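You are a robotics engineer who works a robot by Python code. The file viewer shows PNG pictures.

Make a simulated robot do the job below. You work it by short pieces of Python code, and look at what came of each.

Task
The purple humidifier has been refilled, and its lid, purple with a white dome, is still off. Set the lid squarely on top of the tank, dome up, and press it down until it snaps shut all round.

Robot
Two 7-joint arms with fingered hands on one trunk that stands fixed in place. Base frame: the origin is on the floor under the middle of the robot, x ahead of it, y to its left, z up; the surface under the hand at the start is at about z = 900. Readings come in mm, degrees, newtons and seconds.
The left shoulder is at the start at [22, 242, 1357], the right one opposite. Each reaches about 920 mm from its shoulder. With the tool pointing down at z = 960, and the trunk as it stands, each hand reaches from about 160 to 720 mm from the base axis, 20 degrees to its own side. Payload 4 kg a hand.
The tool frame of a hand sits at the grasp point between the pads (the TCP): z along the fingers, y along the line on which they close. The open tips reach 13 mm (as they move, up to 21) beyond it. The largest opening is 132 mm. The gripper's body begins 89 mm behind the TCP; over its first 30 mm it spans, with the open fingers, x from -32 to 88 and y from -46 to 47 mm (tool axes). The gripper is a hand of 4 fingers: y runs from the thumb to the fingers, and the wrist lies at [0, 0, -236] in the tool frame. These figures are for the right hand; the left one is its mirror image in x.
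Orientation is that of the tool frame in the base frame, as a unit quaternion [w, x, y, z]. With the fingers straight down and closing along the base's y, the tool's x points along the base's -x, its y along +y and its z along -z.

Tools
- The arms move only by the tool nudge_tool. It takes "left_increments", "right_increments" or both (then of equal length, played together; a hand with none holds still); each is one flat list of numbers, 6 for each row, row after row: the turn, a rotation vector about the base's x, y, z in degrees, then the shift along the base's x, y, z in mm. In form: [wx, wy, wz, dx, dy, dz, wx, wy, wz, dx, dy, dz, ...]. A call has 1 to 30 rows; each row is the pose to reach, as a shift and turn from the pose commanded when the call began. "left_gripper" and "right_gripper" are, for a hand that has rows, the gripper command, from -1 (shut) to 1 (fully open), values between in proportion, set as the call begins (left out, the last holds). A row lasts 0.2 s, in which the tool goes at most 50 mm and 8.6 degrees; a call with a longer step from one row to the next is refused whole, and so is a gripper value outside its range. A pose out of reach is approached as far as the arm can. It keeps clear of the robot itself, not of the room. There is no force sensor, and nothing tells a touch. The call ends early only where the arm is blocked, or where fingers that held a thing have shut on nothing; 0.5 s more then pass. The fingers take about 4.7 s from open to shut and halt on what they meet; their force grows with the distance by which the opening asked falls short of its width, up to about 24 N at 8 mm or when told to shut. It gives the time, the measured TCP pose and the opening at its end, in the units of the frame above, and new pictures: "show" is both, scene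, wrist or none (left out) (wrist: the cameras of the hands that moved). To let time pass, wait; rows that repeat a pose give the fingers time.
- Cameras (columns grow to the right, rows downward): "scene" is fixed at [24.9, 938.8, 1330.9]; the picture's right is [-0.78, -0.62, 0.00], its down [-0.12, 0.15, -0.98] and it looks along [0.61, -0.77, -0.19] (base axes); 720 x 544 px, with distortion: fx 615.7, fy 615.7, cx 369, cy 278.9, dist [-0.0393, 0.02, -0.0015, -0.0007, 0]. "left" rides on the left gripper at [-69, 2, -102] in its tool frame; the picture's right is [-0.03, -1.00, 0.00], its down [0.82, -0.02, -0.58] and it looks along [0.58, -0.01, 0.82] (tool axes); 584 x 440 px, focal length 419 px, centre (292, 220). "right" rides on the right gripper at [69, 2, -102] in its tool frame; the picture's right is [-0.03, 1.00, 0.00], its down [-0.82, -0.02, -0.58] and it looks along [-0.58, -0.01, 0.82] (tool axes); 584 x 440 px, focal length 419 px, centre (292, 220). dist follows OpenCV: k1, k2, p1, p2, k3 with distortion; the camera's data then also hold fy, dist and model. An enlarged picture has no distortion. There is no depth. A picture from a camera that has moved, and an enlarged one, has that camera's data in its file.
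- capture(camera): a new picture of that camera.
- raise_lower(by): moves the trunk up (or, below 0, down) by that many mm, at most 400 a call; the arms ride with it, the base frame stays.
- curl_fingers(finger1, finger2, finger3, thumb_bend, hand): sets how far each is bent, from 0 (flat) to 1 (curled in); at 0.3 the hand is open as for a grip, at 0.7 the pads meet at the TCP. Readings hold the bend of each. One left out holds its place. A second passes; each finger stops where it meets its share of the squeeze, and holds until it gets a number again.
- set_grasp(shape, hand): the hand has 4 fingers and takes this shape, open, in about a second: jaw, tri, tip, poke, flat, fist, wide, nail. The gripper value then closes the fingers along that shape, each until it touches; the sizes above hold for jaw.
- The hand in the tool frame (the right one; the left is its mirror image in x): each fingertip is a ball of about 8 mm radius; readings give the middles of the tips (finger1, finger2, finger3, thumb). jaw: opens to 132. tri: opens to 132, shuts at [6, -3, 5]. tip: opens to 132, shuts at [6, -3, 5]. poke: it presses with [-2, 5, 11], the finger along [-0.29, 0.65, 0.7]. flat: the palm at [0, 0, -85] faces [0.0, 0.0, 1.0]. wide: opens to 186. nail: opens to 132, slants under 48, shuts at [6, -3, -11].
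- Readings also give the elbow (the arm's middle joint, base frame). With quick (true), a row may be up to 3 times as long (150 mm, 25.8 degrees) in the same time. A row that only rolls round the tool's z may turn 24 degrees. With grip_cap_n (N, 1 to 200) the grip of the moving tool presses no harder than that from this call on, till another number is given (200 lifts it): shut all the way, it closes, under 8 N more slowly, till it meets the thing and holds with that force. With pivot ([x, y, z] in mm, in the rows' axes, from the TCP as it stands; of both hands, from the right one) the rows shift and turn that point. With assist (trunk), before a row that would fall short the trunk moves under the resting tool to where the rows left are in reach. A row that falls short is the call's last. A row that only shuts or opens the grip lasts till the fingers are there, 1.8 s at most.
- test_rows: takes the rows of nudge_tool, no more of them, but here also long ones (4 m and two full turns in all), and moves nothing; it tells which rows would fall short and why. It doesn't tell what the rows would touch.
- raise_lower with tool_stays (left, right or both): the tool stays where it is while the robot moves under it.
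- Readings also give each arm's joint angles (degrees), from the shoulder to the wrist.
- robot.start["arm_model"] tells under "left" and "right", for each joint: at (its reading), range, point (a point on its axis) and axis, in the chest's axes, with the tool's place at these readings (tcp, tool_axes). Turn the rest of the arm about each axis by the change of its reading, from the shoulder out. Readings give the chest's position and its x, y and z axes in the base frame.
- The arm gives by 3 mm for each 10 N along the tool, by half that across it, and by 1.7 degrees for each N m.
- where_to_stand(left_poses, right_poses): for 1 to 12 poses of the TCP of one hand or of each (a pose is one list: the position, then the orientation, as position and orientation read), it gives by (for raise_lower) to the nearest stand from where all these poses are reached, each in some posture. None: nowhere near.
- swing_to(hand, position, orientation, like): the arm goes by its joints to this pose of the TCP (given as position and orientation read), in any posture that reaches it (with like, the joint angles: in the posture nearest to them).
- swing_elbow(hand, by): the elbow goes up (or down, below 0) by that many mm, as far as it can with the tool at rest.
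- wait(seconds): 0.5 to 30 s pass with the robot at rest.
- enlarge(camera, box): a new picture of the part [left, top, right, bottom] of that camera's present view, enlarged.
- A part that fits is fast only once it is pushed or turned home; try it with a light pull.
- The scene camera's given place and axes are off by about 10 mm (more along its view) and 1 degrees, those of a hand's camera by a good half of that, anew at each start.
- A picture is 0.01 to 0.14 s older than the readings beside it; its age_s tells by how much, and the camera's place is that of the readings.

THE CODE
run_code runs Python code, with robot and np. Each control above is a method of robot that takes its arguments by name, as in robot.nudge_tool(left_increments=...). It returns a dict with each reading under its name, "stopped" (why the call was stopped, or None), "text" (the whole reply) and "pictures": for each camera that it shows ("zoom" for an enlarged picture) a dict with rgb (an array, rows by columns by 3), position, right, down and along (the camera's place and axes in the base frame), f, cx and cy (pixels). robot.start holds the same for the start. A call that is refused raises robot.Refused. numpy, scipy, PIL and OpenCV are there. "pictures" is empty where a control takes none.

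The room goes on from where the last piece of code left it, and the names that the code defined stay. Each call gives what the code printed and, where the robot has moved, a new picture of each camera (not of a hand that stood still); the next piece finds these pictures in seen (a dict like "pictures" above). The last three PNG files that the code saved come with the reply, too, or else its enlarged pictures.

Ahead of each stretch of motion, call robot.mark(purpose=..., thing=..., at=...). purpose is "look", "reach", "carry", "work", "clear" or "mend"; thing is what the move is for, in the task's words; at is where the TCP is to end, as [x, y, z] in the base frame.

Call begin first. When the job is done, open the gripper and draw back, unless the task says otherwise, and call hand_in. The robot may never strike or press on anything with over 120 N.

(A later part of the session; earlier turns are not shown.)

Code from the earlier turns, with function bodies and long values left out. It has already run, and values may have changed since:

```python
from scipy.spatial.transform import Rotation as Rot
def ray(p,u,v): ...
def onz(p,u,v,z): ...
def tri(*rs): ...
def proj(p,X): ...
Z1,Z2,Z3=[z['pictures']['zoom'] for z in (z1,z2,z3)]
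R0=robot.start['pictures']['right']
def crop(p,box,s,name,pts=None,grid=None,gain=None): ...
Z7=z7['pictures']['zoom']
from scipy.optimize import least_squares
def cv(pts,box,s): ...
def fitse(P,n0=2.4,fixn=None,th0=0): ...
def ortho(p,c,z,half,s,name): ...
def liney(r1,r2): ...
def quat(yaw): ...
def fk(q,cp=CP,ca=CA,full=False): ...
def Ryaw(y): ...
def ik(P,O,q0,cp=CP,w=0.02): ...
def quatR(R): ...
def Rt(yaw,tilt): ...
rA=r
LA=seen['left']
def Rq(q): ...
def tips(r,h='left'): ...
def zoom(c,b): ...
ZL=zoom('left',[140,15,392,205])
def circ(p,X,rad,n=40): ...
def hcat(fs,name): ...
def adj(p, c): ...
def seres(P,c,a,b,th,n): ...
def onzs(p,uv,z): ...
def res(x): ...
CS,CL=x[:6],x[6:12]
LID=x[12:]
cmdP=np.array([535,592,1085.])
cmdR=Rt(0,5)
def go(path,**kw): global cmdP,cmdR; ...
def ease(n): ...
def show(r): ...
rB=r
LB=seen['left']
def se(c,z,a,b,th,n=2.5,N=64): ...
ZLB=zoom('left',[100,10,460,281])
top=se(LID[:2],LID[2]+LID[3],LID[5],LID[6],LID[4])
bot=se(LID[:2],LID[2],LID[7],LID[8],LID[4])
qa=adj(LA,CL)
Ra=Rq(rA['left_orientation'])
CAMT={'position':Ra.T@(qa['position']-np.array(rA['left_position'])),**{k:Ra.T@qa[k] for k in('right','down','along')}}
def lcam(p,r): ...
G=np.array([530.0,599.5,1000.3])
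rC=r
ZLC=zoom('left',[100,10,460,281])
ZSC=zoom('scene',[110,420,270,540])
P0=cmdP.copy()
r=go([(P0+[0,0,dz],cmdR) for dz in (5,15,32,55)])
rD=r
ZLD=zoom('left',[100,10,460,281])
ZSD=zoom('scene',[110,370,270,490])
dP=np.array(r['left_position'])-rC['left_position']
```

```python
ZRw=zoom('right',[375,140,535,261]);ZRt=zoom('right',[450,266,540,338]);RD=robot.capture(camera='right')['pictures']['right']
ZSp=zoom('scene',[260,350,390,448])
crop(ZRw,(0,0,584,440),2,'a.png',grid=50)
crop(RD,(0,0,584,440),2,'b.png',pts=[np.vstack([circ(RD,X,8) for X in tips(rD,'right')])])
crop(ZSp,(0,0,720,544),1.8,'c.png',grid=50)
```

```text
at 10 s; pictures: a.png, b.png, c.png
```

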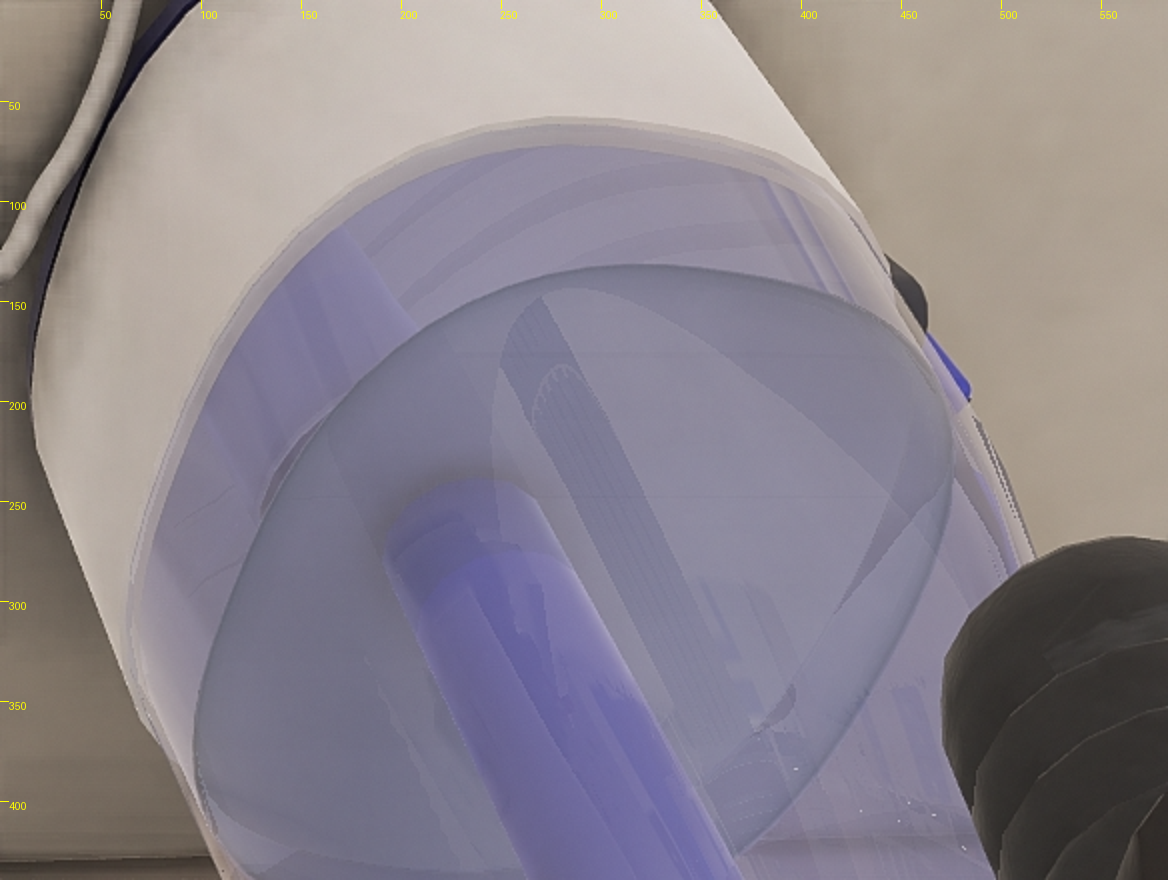

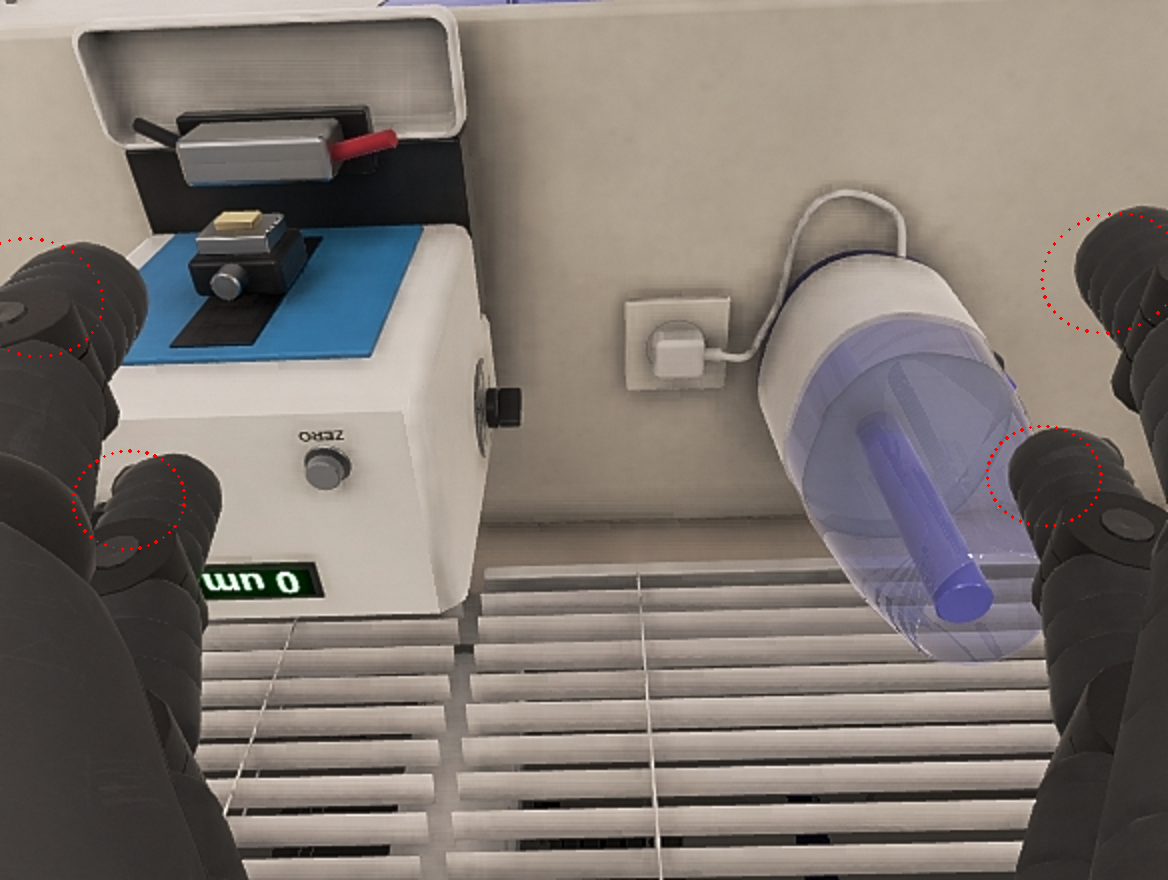

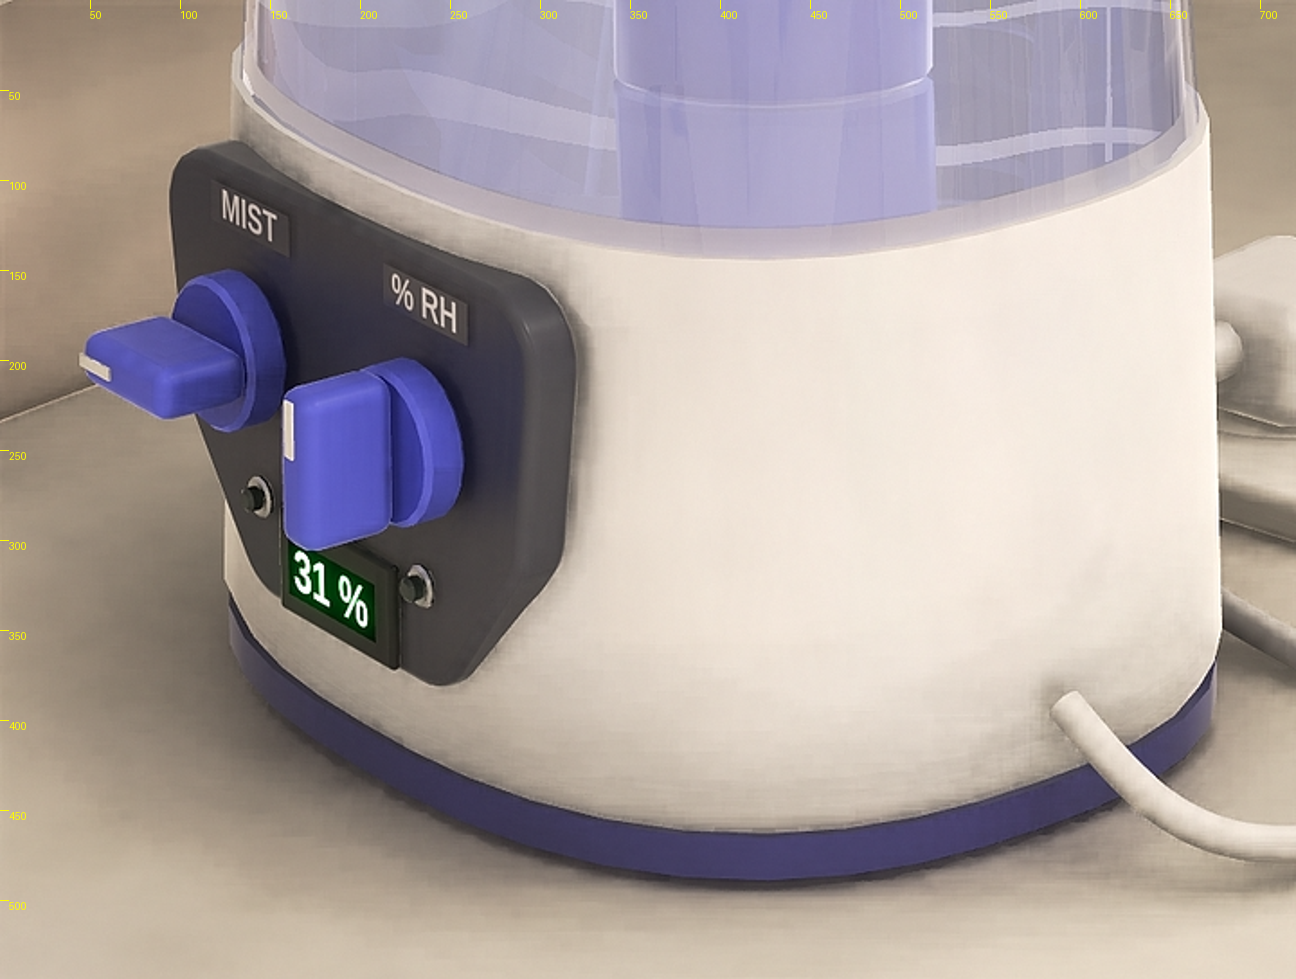

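```python
water=cv([(205,810),(194,745),(203,680),(225,605),(260,522),(325,420),(385,357),(450,313),(540,277),(640,264),(740,272),(840,297),(900,333),(938,385),(953,450),(945,530),(915,610),(870,700),(820,770),(780,815),(745,848)],(0,0),2)
print('water',fitse(onzs(ZRw,water,1015)))
basebot=cv([(233,655),(270,720),(340,770),(430,818),(520,852),(640,874),(760,880),(880,869),(1000,842),(1110,803),(1190,755),(1213,715)],(0,0),1.8)
print('base',fitse(onzs(adj(ZSp,CS),basebot,903),fixn=2.5))
scr=cv([(251,499),(411,589)],(0,0),1.8);P=onzs(adj(ZSp,CS),scr,935);print(P,np.degrees(np.arctan2(*(P[0]-P[1])[1::-1])))
rimO=cv([(240,774),(350,803),(470,813),(580,800),(680,769),(780,715),(850,660),(900,603)],(0,0),2)
rimI=cv([(872,153),(790,138),(700,132),(610,139),(520,161),(450,187),(380,232),(310,290),(250,362),(200,440),(165,505),(141,580),(137,640)],(0,0),2)
rimSO=cv([(86,195),(120,174),(200,155),(320,140),(460,130),(620,125),(760,128),(950,141),(1100,162),(1220,186),(1305,212)],(190,130),4)
rimSI=cv([(150,232),(250,256),(400,279),(560,295),(700,300),(900,301),(1100,292),(1220,272)],(190,130),4)
fr=cv([(1144,268),(1068,478),(166,505),(80,304)],(0,0),2)
TR=tips(robot.start,'right');print(proj(R0,TR),fr)
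def res(x):
    cs,cr=x[:6],x[6:12];c=x[12:14];z,th,a,b,t=x[14:19];tb=x[19:22]
    o=[(cs-CS)/[1.5,1.5,4,.15,.15,.3],cr/[3.5,3.5,5,.45,.45,.45],(proj(adj(R0,cr),TR)-fr).ravel()/3]
    R=adj(Z7,cr);S=adj(Z2,cs)
    o+=[seres(onzs(R,rimO,z),c,a,b,th,2.5)/.3,seres(onzs(R,rimI,z),c,a-t,b-t,th,2.5)/.3,seres(onzs(S,rimSO,z),c,a,b,th,2.5)/2,seres(onzs(S,rimSI,z),c,a-t,b-t,th,2.5)/2]
    o+=[(proj(S,tb)[0]-[401,193.5])/1.5,(proj(R,tb)[0]-[218,219.5])/1.5]
    return np.concatenate(o)
s=least_squares(res,np.r_[CS,np.zeros(6),679,216,1195,-12,44,36,1.5,675,203,1193]);x=s.x
print(x[:6],x[6:12],x[12:],s.cost);print(np.sqrt(np.diag(np.linalg.inv(s.jac.T@s.jac)))[12:])
CR=x[6:12];CS2=x[:6];RIM=x[12:19];print('tube dir',np.degrees(np.arctan2(*(x[12:14]-x[19:21])[::-1]))-90)
print('water',fitse(onzs(adj(ZRw,CR),water,1015)))
```

```text
water (array([702.153, 230.113,  83.944,  69.31 , -11.447,   2.44 ]), np.float64(0.1912207257130685))
base (array([683.679, 210.261,  75.615,  86.168,  78.501,   2.4  ]), np.float64(0.6811001522013049))
[[738.756 267.76  935.   ]
 [690.995 277.556 935.   ]] -11.591064933398235
[[554.033 136.412]
 [521.017 237.483]
 [ 65.109 249.408]
 [ 17.903 148.573]] [(571.5, 133.5), (533.5, 238.5), (82.5, 252.0), (39.5, 151.5)]
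[ 1.152 -1.06  -5.683 -0.211 -0.035 -0.607] [-4.715 -0.53  -1.079 -0.189 -0.137  0.273] [ 682.015  210.931 1194.858  -10.5     43.623   36.209    0.396  679.617
  199.404 1190.846] 7.269537184404873
[2.718 2.146 1.924 1.079 0.523 0.544 0.756 2.695 2.109 1.962]
tube dir -11.754169325704396
water (array([705.315, 224.693,  84.433,  69.641, -11.448,   2.44 ]), np.float64(0.1744854213523286))
at 10 s; pictures: none, as the robot has not moved
```

```python
B=np.array([cmdP,[540,590,1240],[655,250,1315],[680.5,212,1239]])
def bez(B,t): return (1-t)**3*B[0]+3*t*(1-t)**2*B[1]+3*t*t*(1-t)*B[2]+t**3*B[3]
tt=np.linspace(0,1,400);PP=np.array([bez(B,t) for t in tt]);L=np.r_[0,np.cumsum(np.linalg.norm(np.diff(PP,axis=0),axis=1))]
path=[(bez(B,np.interp(s*L[-1],L,tt)),Rt(-11.8*s,5)) for s in ease(20)]
print(np.array([p for p,_ in path]).round())
t=go(path+[(np.array([683,211,1200.]),Rt(-11.8,5))],test=True)['text'];print(t)
if t.startswith('every row'):
    robot.mark(purpose='carry',thing='humidifier lid',at=[680.5,212,1218])
    r=go(path);show(r);rE=r
    ZSE=zoom('scene',[270,190,390,280]);ZRE=zoom('right',[430,255,560,355]);ZLE=zoom('left',[100,0,460,271])
```

```text
[[ 530.  599. 1059.]
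 [ 531.  598. 1070.]
 [ 533.  595. 1086.]
 [ 536.  587. 1107.]
 [ 541.  575. 1131.]
 [ 548.  557. 1155.]
 [ 557.  534. 1179.]
 [ 567.  506. 1200.]
 [ 578.  475. 1219.]
 [ 590.  442. 1235.]
 [ 603.  407. 1248.]
 [ 615.  373. 1258.]
 [ 628.  339. 1265.]
 [ 640.  307. 1268.]
 [ 651.  278. 1268.]
 [ 661.  254. 1265.]
 [ 670.  234. 1258.]
 [ 676.  220. 1250.]
 [ 679.  214. 1242.]
 [ 680.  212. 1239.]]
every row is in reach
left fingertips at the last pose, as now bent (base frame): [[706.0, 230.0, 1197.0], [671.0, 238.0, 1193.0], [661.0, 192.0, 1193.0], [698.0, 187.0, 1198.0]]
stopped None
time_s: 14.9
left_position: [680.4, 212.5, 1238.9]
left_orientation: [0.045, 0.102, 0.994, -0.005]
left_finger_gap: 31.1
left_shape: jaw
left_bend: [0.61, 0.6, 0.61, 0.61]
left_fingertips: [[-18.1, 22.9, 5.2], [18.1, 24.0, 5.1], [18.4, -23.3, 4.7], [-19.1, -21.2, 4.6]]
left_joint angles: [98.1, 20.2, -82.1, 47.4, -93.3, 97.5, -74.6]
left_elbow: [359.0, 334.7, 1406.9]
left joints allow a turn about the tool's z of: [90.0, -240.0]
trunk travel left (down, up): [-583.0, 172.0]
chest position: [5.1, 0.4, 1356.7]
chest axes: [[1.0, 0.0, -0.01], [0.0, 1.0, -0.0001], [0.01, 0.0001, 1.0]]
cmd [ 680.5  212.  1239. ]
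[[ 703.162  231.163 1235.341]
 [ 668.076  239.562 1232.166]
 [ 658.14   193.317 1232.573]
 [ 695.126  187.792 1236.062]]
at 15 s; pictures: scene, left, 053_zoom.png, 054_zoom.png, 055_zoom.png
```

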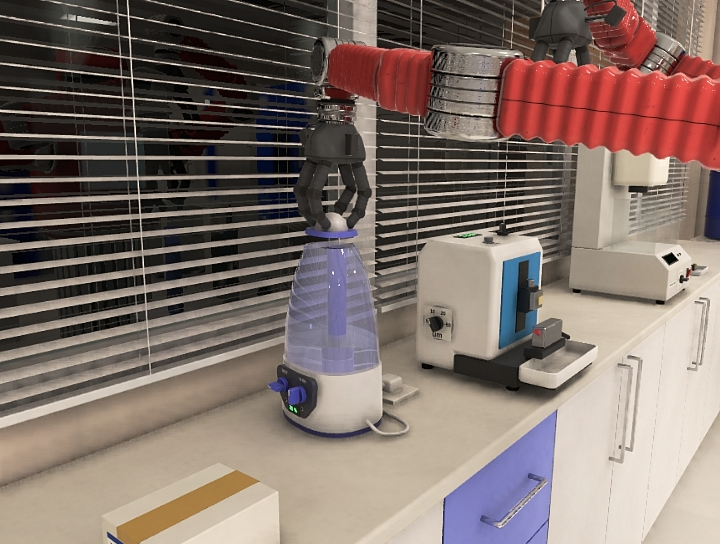

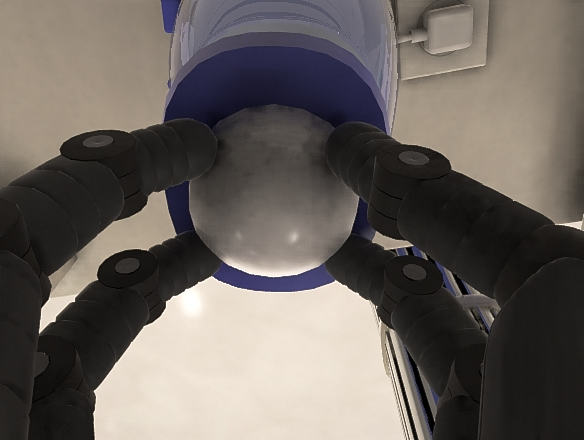

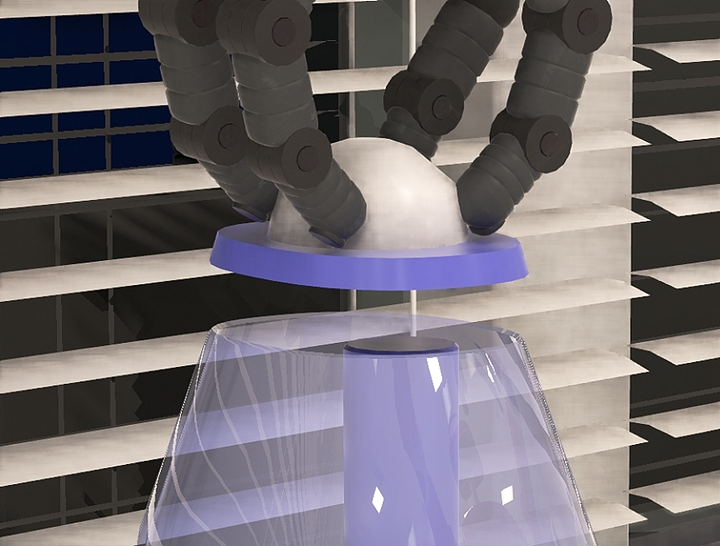

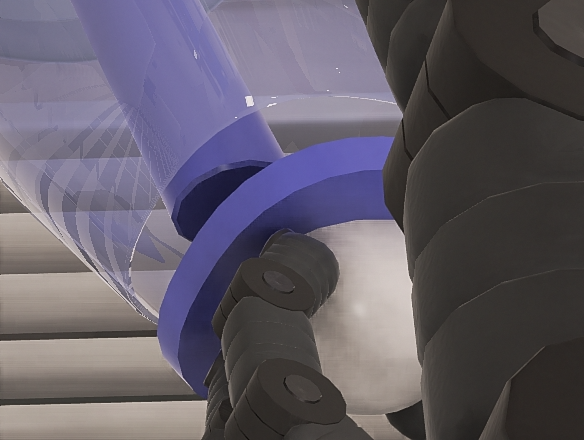

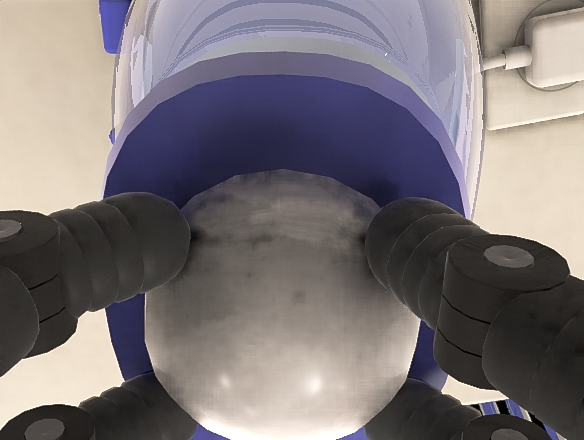

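```python
crop(ZSE,(190,200,550,380),4,'a.png',grid=20)
crop(ZRE,(100,70,420,420),3,'b.png',grid=20)
ZLE2=zoom('left',[160,0,400,181])
crop(ZLE2,(0,0,584,300),2.4,'c.png',grid=50)
```

```text
at 15 s; pictures: a.png, b.png, c.png
```

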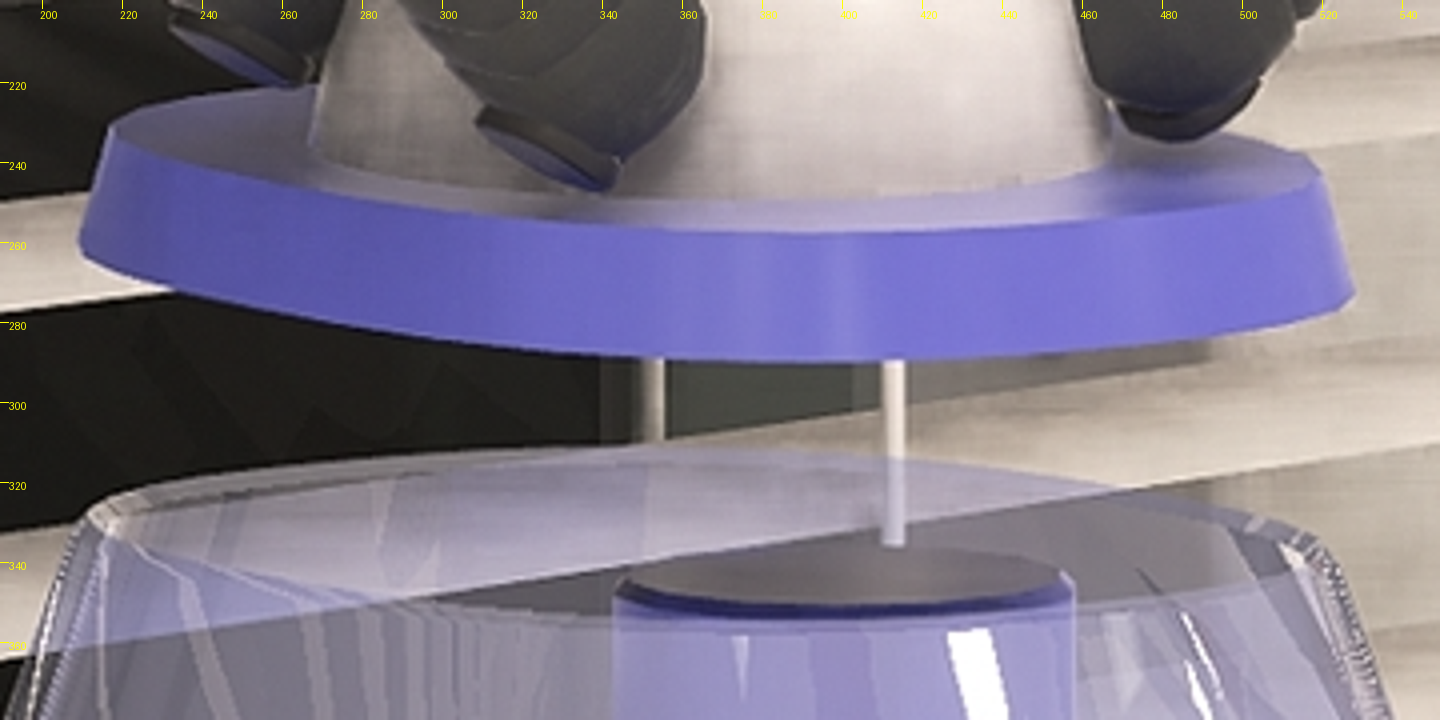

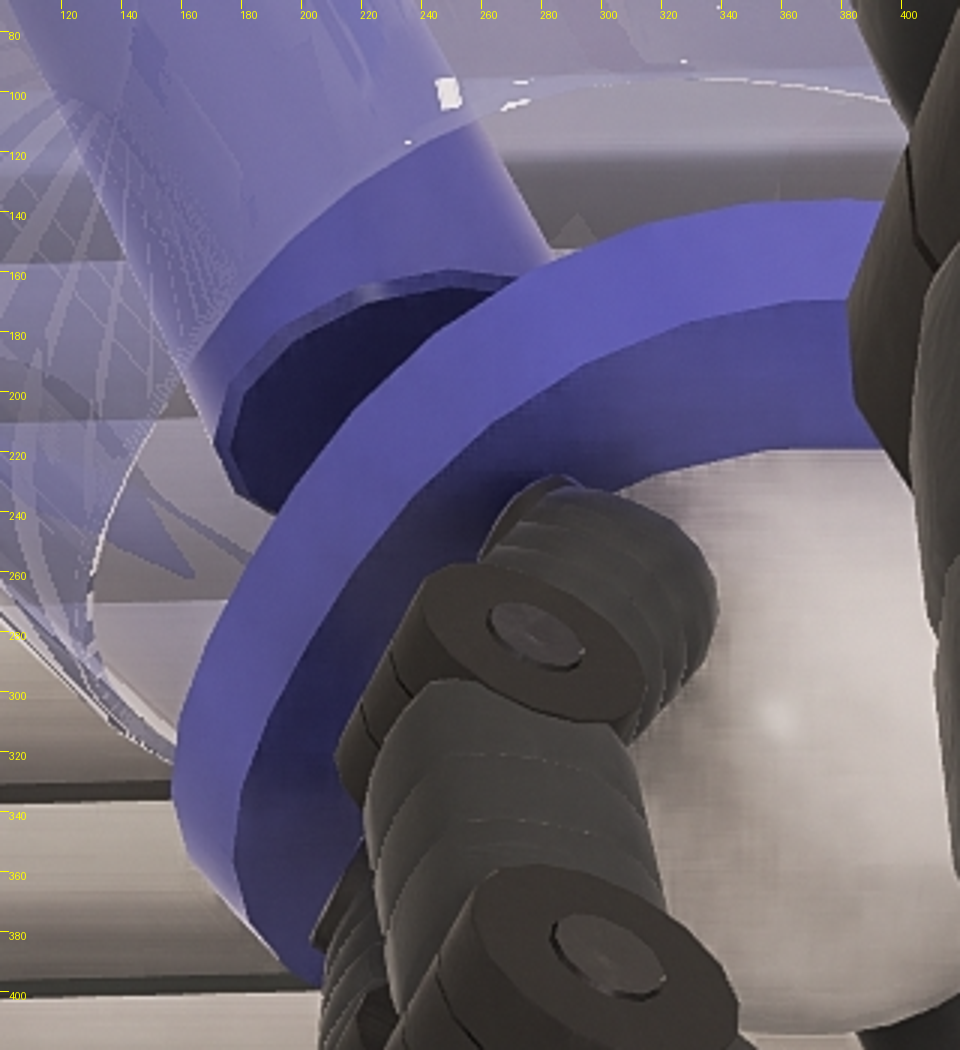

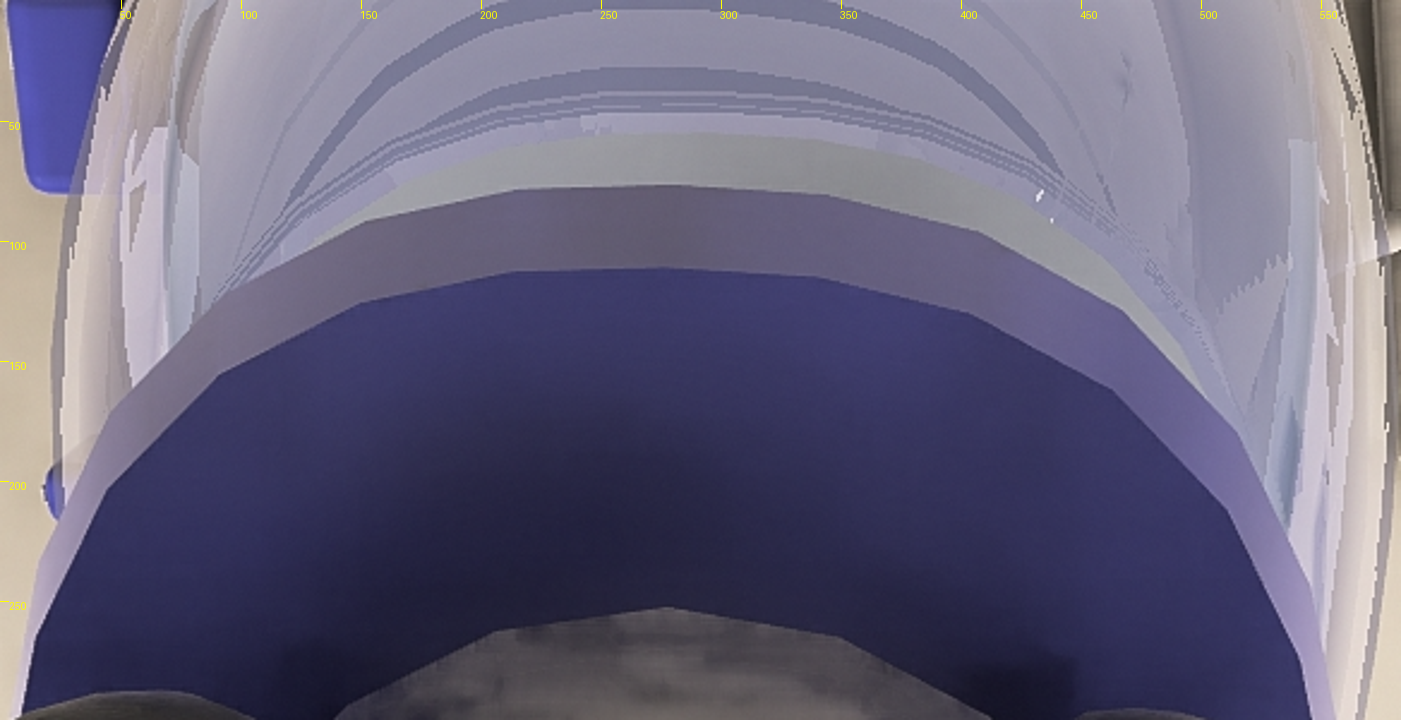

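```python
sb=cv([(80,250),(130,277),(175,290),(300,317),(450,340),(600,355),(760,361),(900,360),(1050,352),(1200,338),(1300,320),(1352,298)],(190,200),4)
st=cv([(310,85),(200,96),(135,110),(109,130),(150,155),(240,181),(340,198),(480,217),(640,229),(800,233),(950,229),(1100,219),(1230,202),(1300,186),(1319,170),(1290,148),(1230,133)],(190,200),4)
sO=cv([(86,515),(120,494),(200,475),(320,460),(460,450),(620,445),(760,448),(950,461),(1100,482),(1220,506),(1305,532),(1325,548)],(190,200),4)
sI=cv([(150,552),(250,576),(400,599),(560,615),(700,620),(900,621),(1100,612),(1220,592)],(190,200),4)
rb=cv([(850,198),(750,203),(645,224),(545,263),(445,326),(355,411),(280,508),(225,605),(185,700),(172,790),(187,853)],(100,70),3)
rt=cv([(845,300),(790,302),(690,323),(590,362),(495,422),(410,502),(345,590),(280,690),(245,780),(233,860),(248,922)],(100,70),3)
rI=cv([(888,102),(800,86),(700,79),(600,85),(520,107),(440,137),(360,183),(290,241),(230,312),(185,375),(140,450),(105,525),(90,600)],(100,70),3)
lb=cv([(38,562),(110,411),(225,293),(366,221),(516,190),(675,185),(828,195),(980,232),(1122,310),(1238,433),(1311,587)],(0,0),2.4)
lt=cv([(36,637),(106,491),(219,375),(361,303),(510,272),(665,267),(820,277),(969,313),(1112,389),(1227,510),(1299,660)],(0,0),2.4)
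lI=cv([(310,247),(400,184),(500,147),(600,135),(700,133),(810,139),(915,159),(1010,196),(1105,257),(1170,340),(1205,395)],(0,0),2.4)
def dist2(poly,pts):
    pts=np.array(pts);A=poly;Bq=np.roll(poly,-1,0);D=Bq-A;out=[]
    for p in pts:
        t=np.clip(((p-A)*D).sum(1)/((D*D).sum(1)+1e-12),0,1);E=p-(A+t[:,None]*D);i=np.argmin((E*E).sum(1))
        out.append(np.sign(D[i,0]*E[i,1]-D[i,1]*E[i,0])*np.linalg.norm(E[i]))
    return np.array(out)
def lidpts(v,sc=1,N=200):
    R=Rot.from_euler('xy',v[3:5],degrees=True).as_matrix()
    return [v[:3]+sc*se([0,0],z,a,b,v[5],N=N)@R.T for z,a,b in((0,LID[7],LID[8]),(LID[3],LID[5],LID[6]))]
lid0=np.array(rE['left_position'])+Rq(rE['left_orientation'])@Rq(rC['left_orientation']).T@(LID[:3]-np.array([529.3,599.5,1000.9]))
def res(x):
    cs,cr,cl=x[:6],x[6:12],x[12:18];v=x[18:24];c=x[24:26];z,th,a,b,t=x[26:31]
    o=[(cs-CS2)/[3,3,5,.15,.15,.3],(cr-CR)/[2,2,2,.4,.4,.4],cl/[1,1,1,.3,.3,.3],(v[:3]-lid0)/1.5,[(th+11.5)/.4,(v[5]+11.4)/.5]]
    S=adj(ZSE,cs);R=adj(ZRE,cr);Lc=adj(lcam(ZLE2,rE),cl);bo,to=lidpts(v)
    O=se(c,z,a,b,th,N=200);I=se(c,z,a-t,b-t,th,N=200)
    for cam,sg,prs in((S,1,[(bo,sb),(to,st),(O,sO),(I,sI)]),(R,1,[(bo,rb),(to,rt),(I,rI)]),(Lc,2,[(bo,lb),(to,lt),(I,lI)])):
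        for X,uv in prs:o.append(dist2(proj(cam,X),uv)/sg)
    return np.concatenate(o)
s=least_squares(res,np.r_[CS2,CR,np.zeros(6),lid0,0,0,-11.4,RIM[:3],-11.5,44.5,36.8,1.5],loss='soft_l1');x=s.x;XE=x
print(lid0);print(x[:6],x[6:12],x[12:18]);print('lid',x[18:24]);print('rim',x[24:],s.cost);print('delta',x[24:27]-x[18:21])
```

```text
[ 681.47   212.227 1215.471]
[ 0.801 -2.771 -6.342 -0.224 -0.064 -0.536] [-4.449 -0.08  -0.15  -0.326 -0.008  0.521] [ 0.28   0.101 -0.179 -0.019  0.106  0.049]
lid [ 680.999  212.66  1214.83    -0.561   -0.9    -11.27 ]
rim [ 683.319  210.993 1196.353  -11.59    43.668   36.117    0.937] 11.86365563754085
delta [  2.32   -1.667 -18.477]
at 15 s; pictures: none, as the robot has not moved
```

```python
P0=cmdP.copy();R0c=cmdR.copy();d=np.array([2.6,-1.9,-17.0]);w=np.radians([0.5,0.8,-0.3])
robot.mark(purpose='carry',thing='humidifier lid',at=(P0+d).tolist())
path=[(P0+d*[min(1,1.7*s),min(1,1.7*s),s],Rot.from_rotvec(w*min(1,1.7*s)).as_matrix()@R0c) for s in ease(5)]
r=go(path);show(r);rF=r
def look3():
    a=zoom('scene',[270,190,390,280]);b=zoom('right',[430,255,560,355]);c=zoom('left',[160,0,400,181])
    crop(a,(190,230,550,410),4,'a.png',grid=20);crop(b,(100,70,420,420),3,'b.png',grid=20);crop(c,(0,0,584,300),2.4,'c.png',grid=50)
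    return a,b,c
VF=look3()
```

```text
stopped None
time_s: 16.4
left_position: [683.7, 209.2, 1221.2]
left_orientation: [0.034, 0.107, 0.994, -0.002]
left_finger_gap: 31.1
left_shape: jaw
left_bend: [0.61, 0.6, 0.61, 0.61]
left_fingertips: [[-18.1, 22.9, 5.2], [18.1, 24.0, 5.1], [18.4, -23.3, 4.7], [-19.1, -21.2, 4.6]]
left_joint angles: [96.9, 18.8, -82.7, 44.9, -93.6, 97.0, -76.2]
left_elbow: [366.4, 327.1, 1395.9]
left joints allow a turn about the tool's z of: [90.0, -250.0]
trunk travel left (down, up): [-583.0, 172.0]
chest position: [4.9, 0.2, 1356.8]
chest axes: [[1.0, 0.0, -0.0099], [0.0, 1.0, 0.0], [0.0099, 0.0, 1.0]]
cmd [ 683.1  210.1 1222. ]
[[ 706.564  227.672 1217.318]
 [ 671.503  236.438 1214.961]
 [ 661.123  190.289 1215.183]
 [ 698.118  184.376 1217.839]]
at 16 s; pictures: scene, left, a.png, b.png, c.png
```

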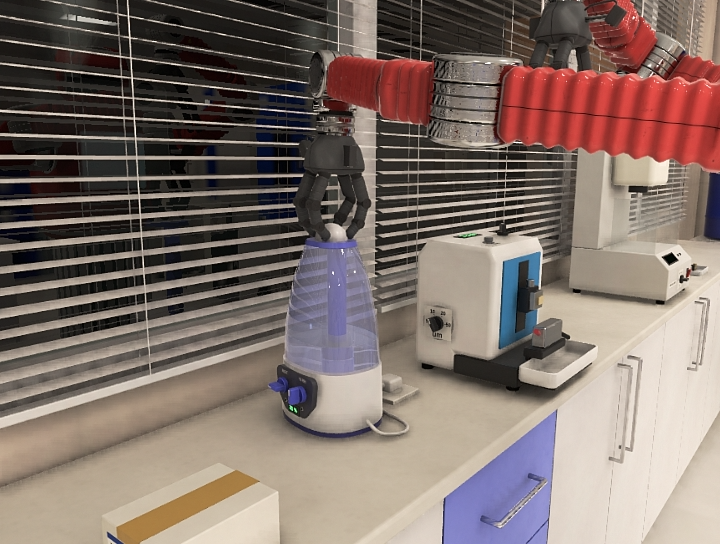

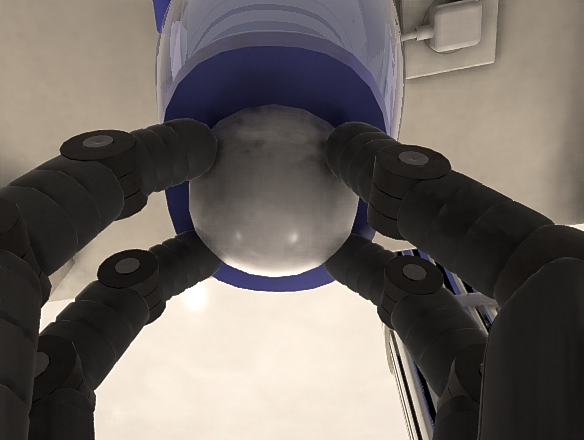

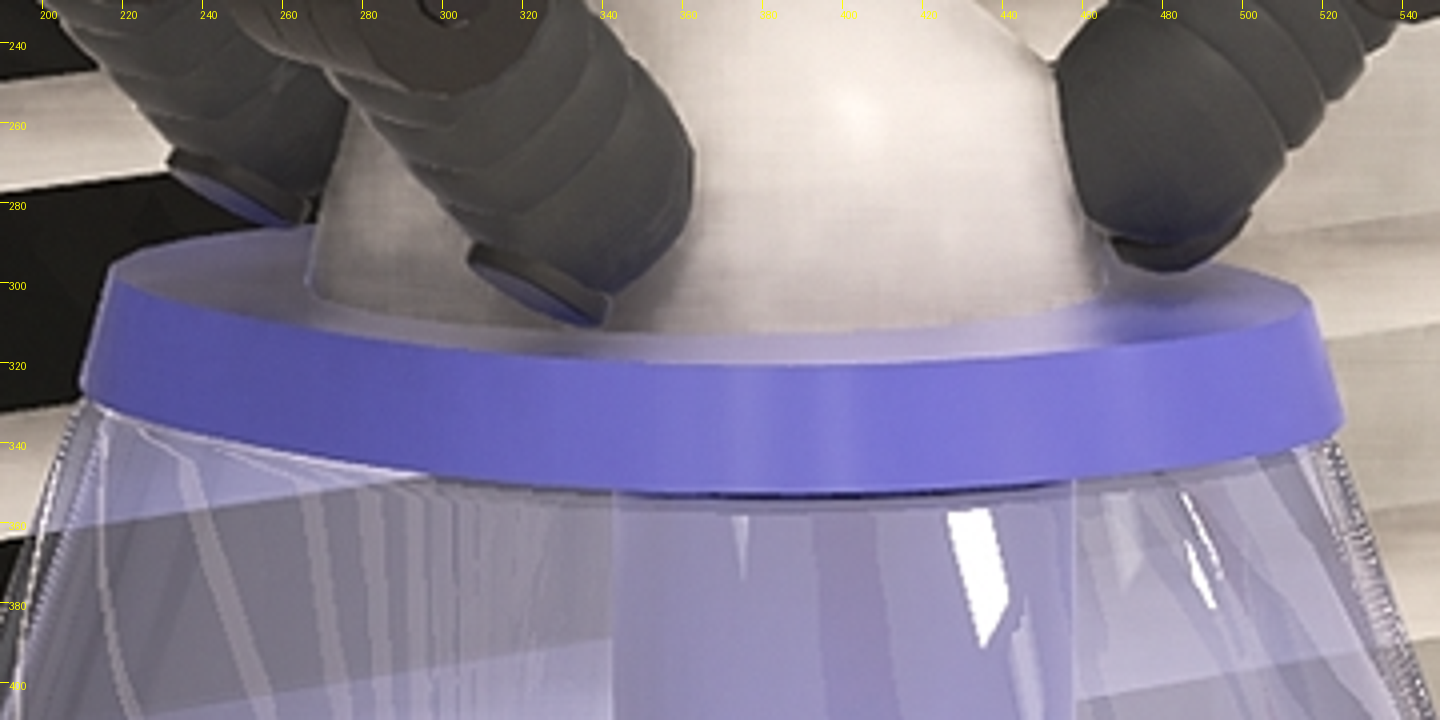

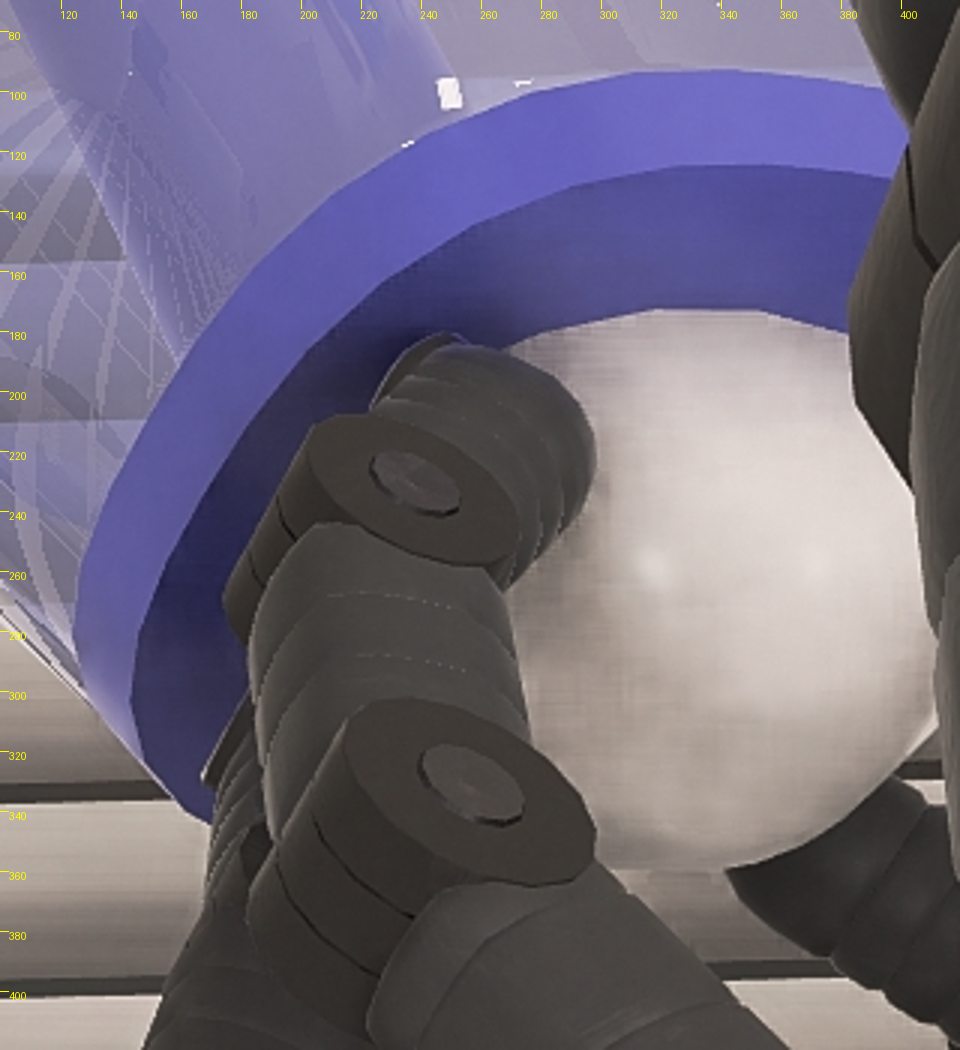

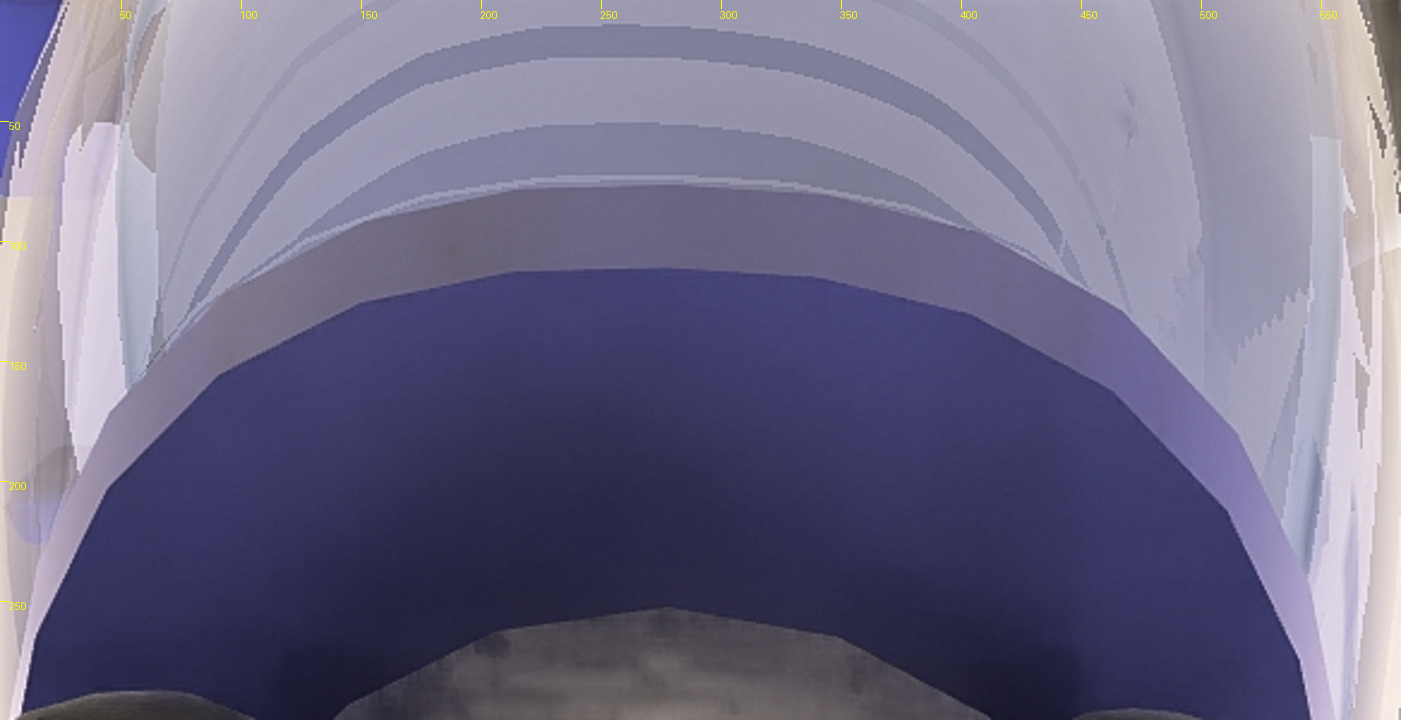

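```python
PH=cmdP.copy()
robot.mark(purpose='work',thing='humidifier lid',at=(PH+[0,0,-12]).tolist())
r=go([(PH+[0,0,-dz],cmdR) for dz in (1.5,3.5,6,8.5,10.5,12)]);show(r);rG=r
VG=look3()
```

```text
stopped None
time_s: 18.1
left_position: [684.5, 211.2, 1220.1]
left_orientation: [0.038, 0.107, 0.994, -0.001]
left_finger_gap: 31.4
left_shape: jaw
left_bend: [0.61, 0.6, 0.61, 0.61]
left_fingertips: [[-18.1, 22.9, 5.2], [18.1, 24.0, 5.1], [18.1, -23.3, 4.1], [-19.1, -21.2, 4.6]]
left_joint angles: [96.6, 18.9, -82.7, 45.2, -93.7, 96.5, -76.1]
left_elbow: [362.7, 330.2, 1399.6]
left joints allow a turn about the tool's z of: [90.0, -240.0]
trunk travel left (down, up): [-583.0, 172.0]
chest position: [3.0, -0.5, 1354.6]
chest axes: [[1.0, 0.0, -0.009], [0.0, 1.0, 0.0002], [0.009, -0.0002, 1.0]]
cmd [ 683.1  210.1 1210. ]
[[ 707.393  229.678 1216.426]
 [ 672.352  238.445 1213.792]
 [ 662.221  192.237 1214.499]
 [ 698.947  186.381 1216.829]]
at 18 s; pictures: scene, a.png, b.png, c.png
```

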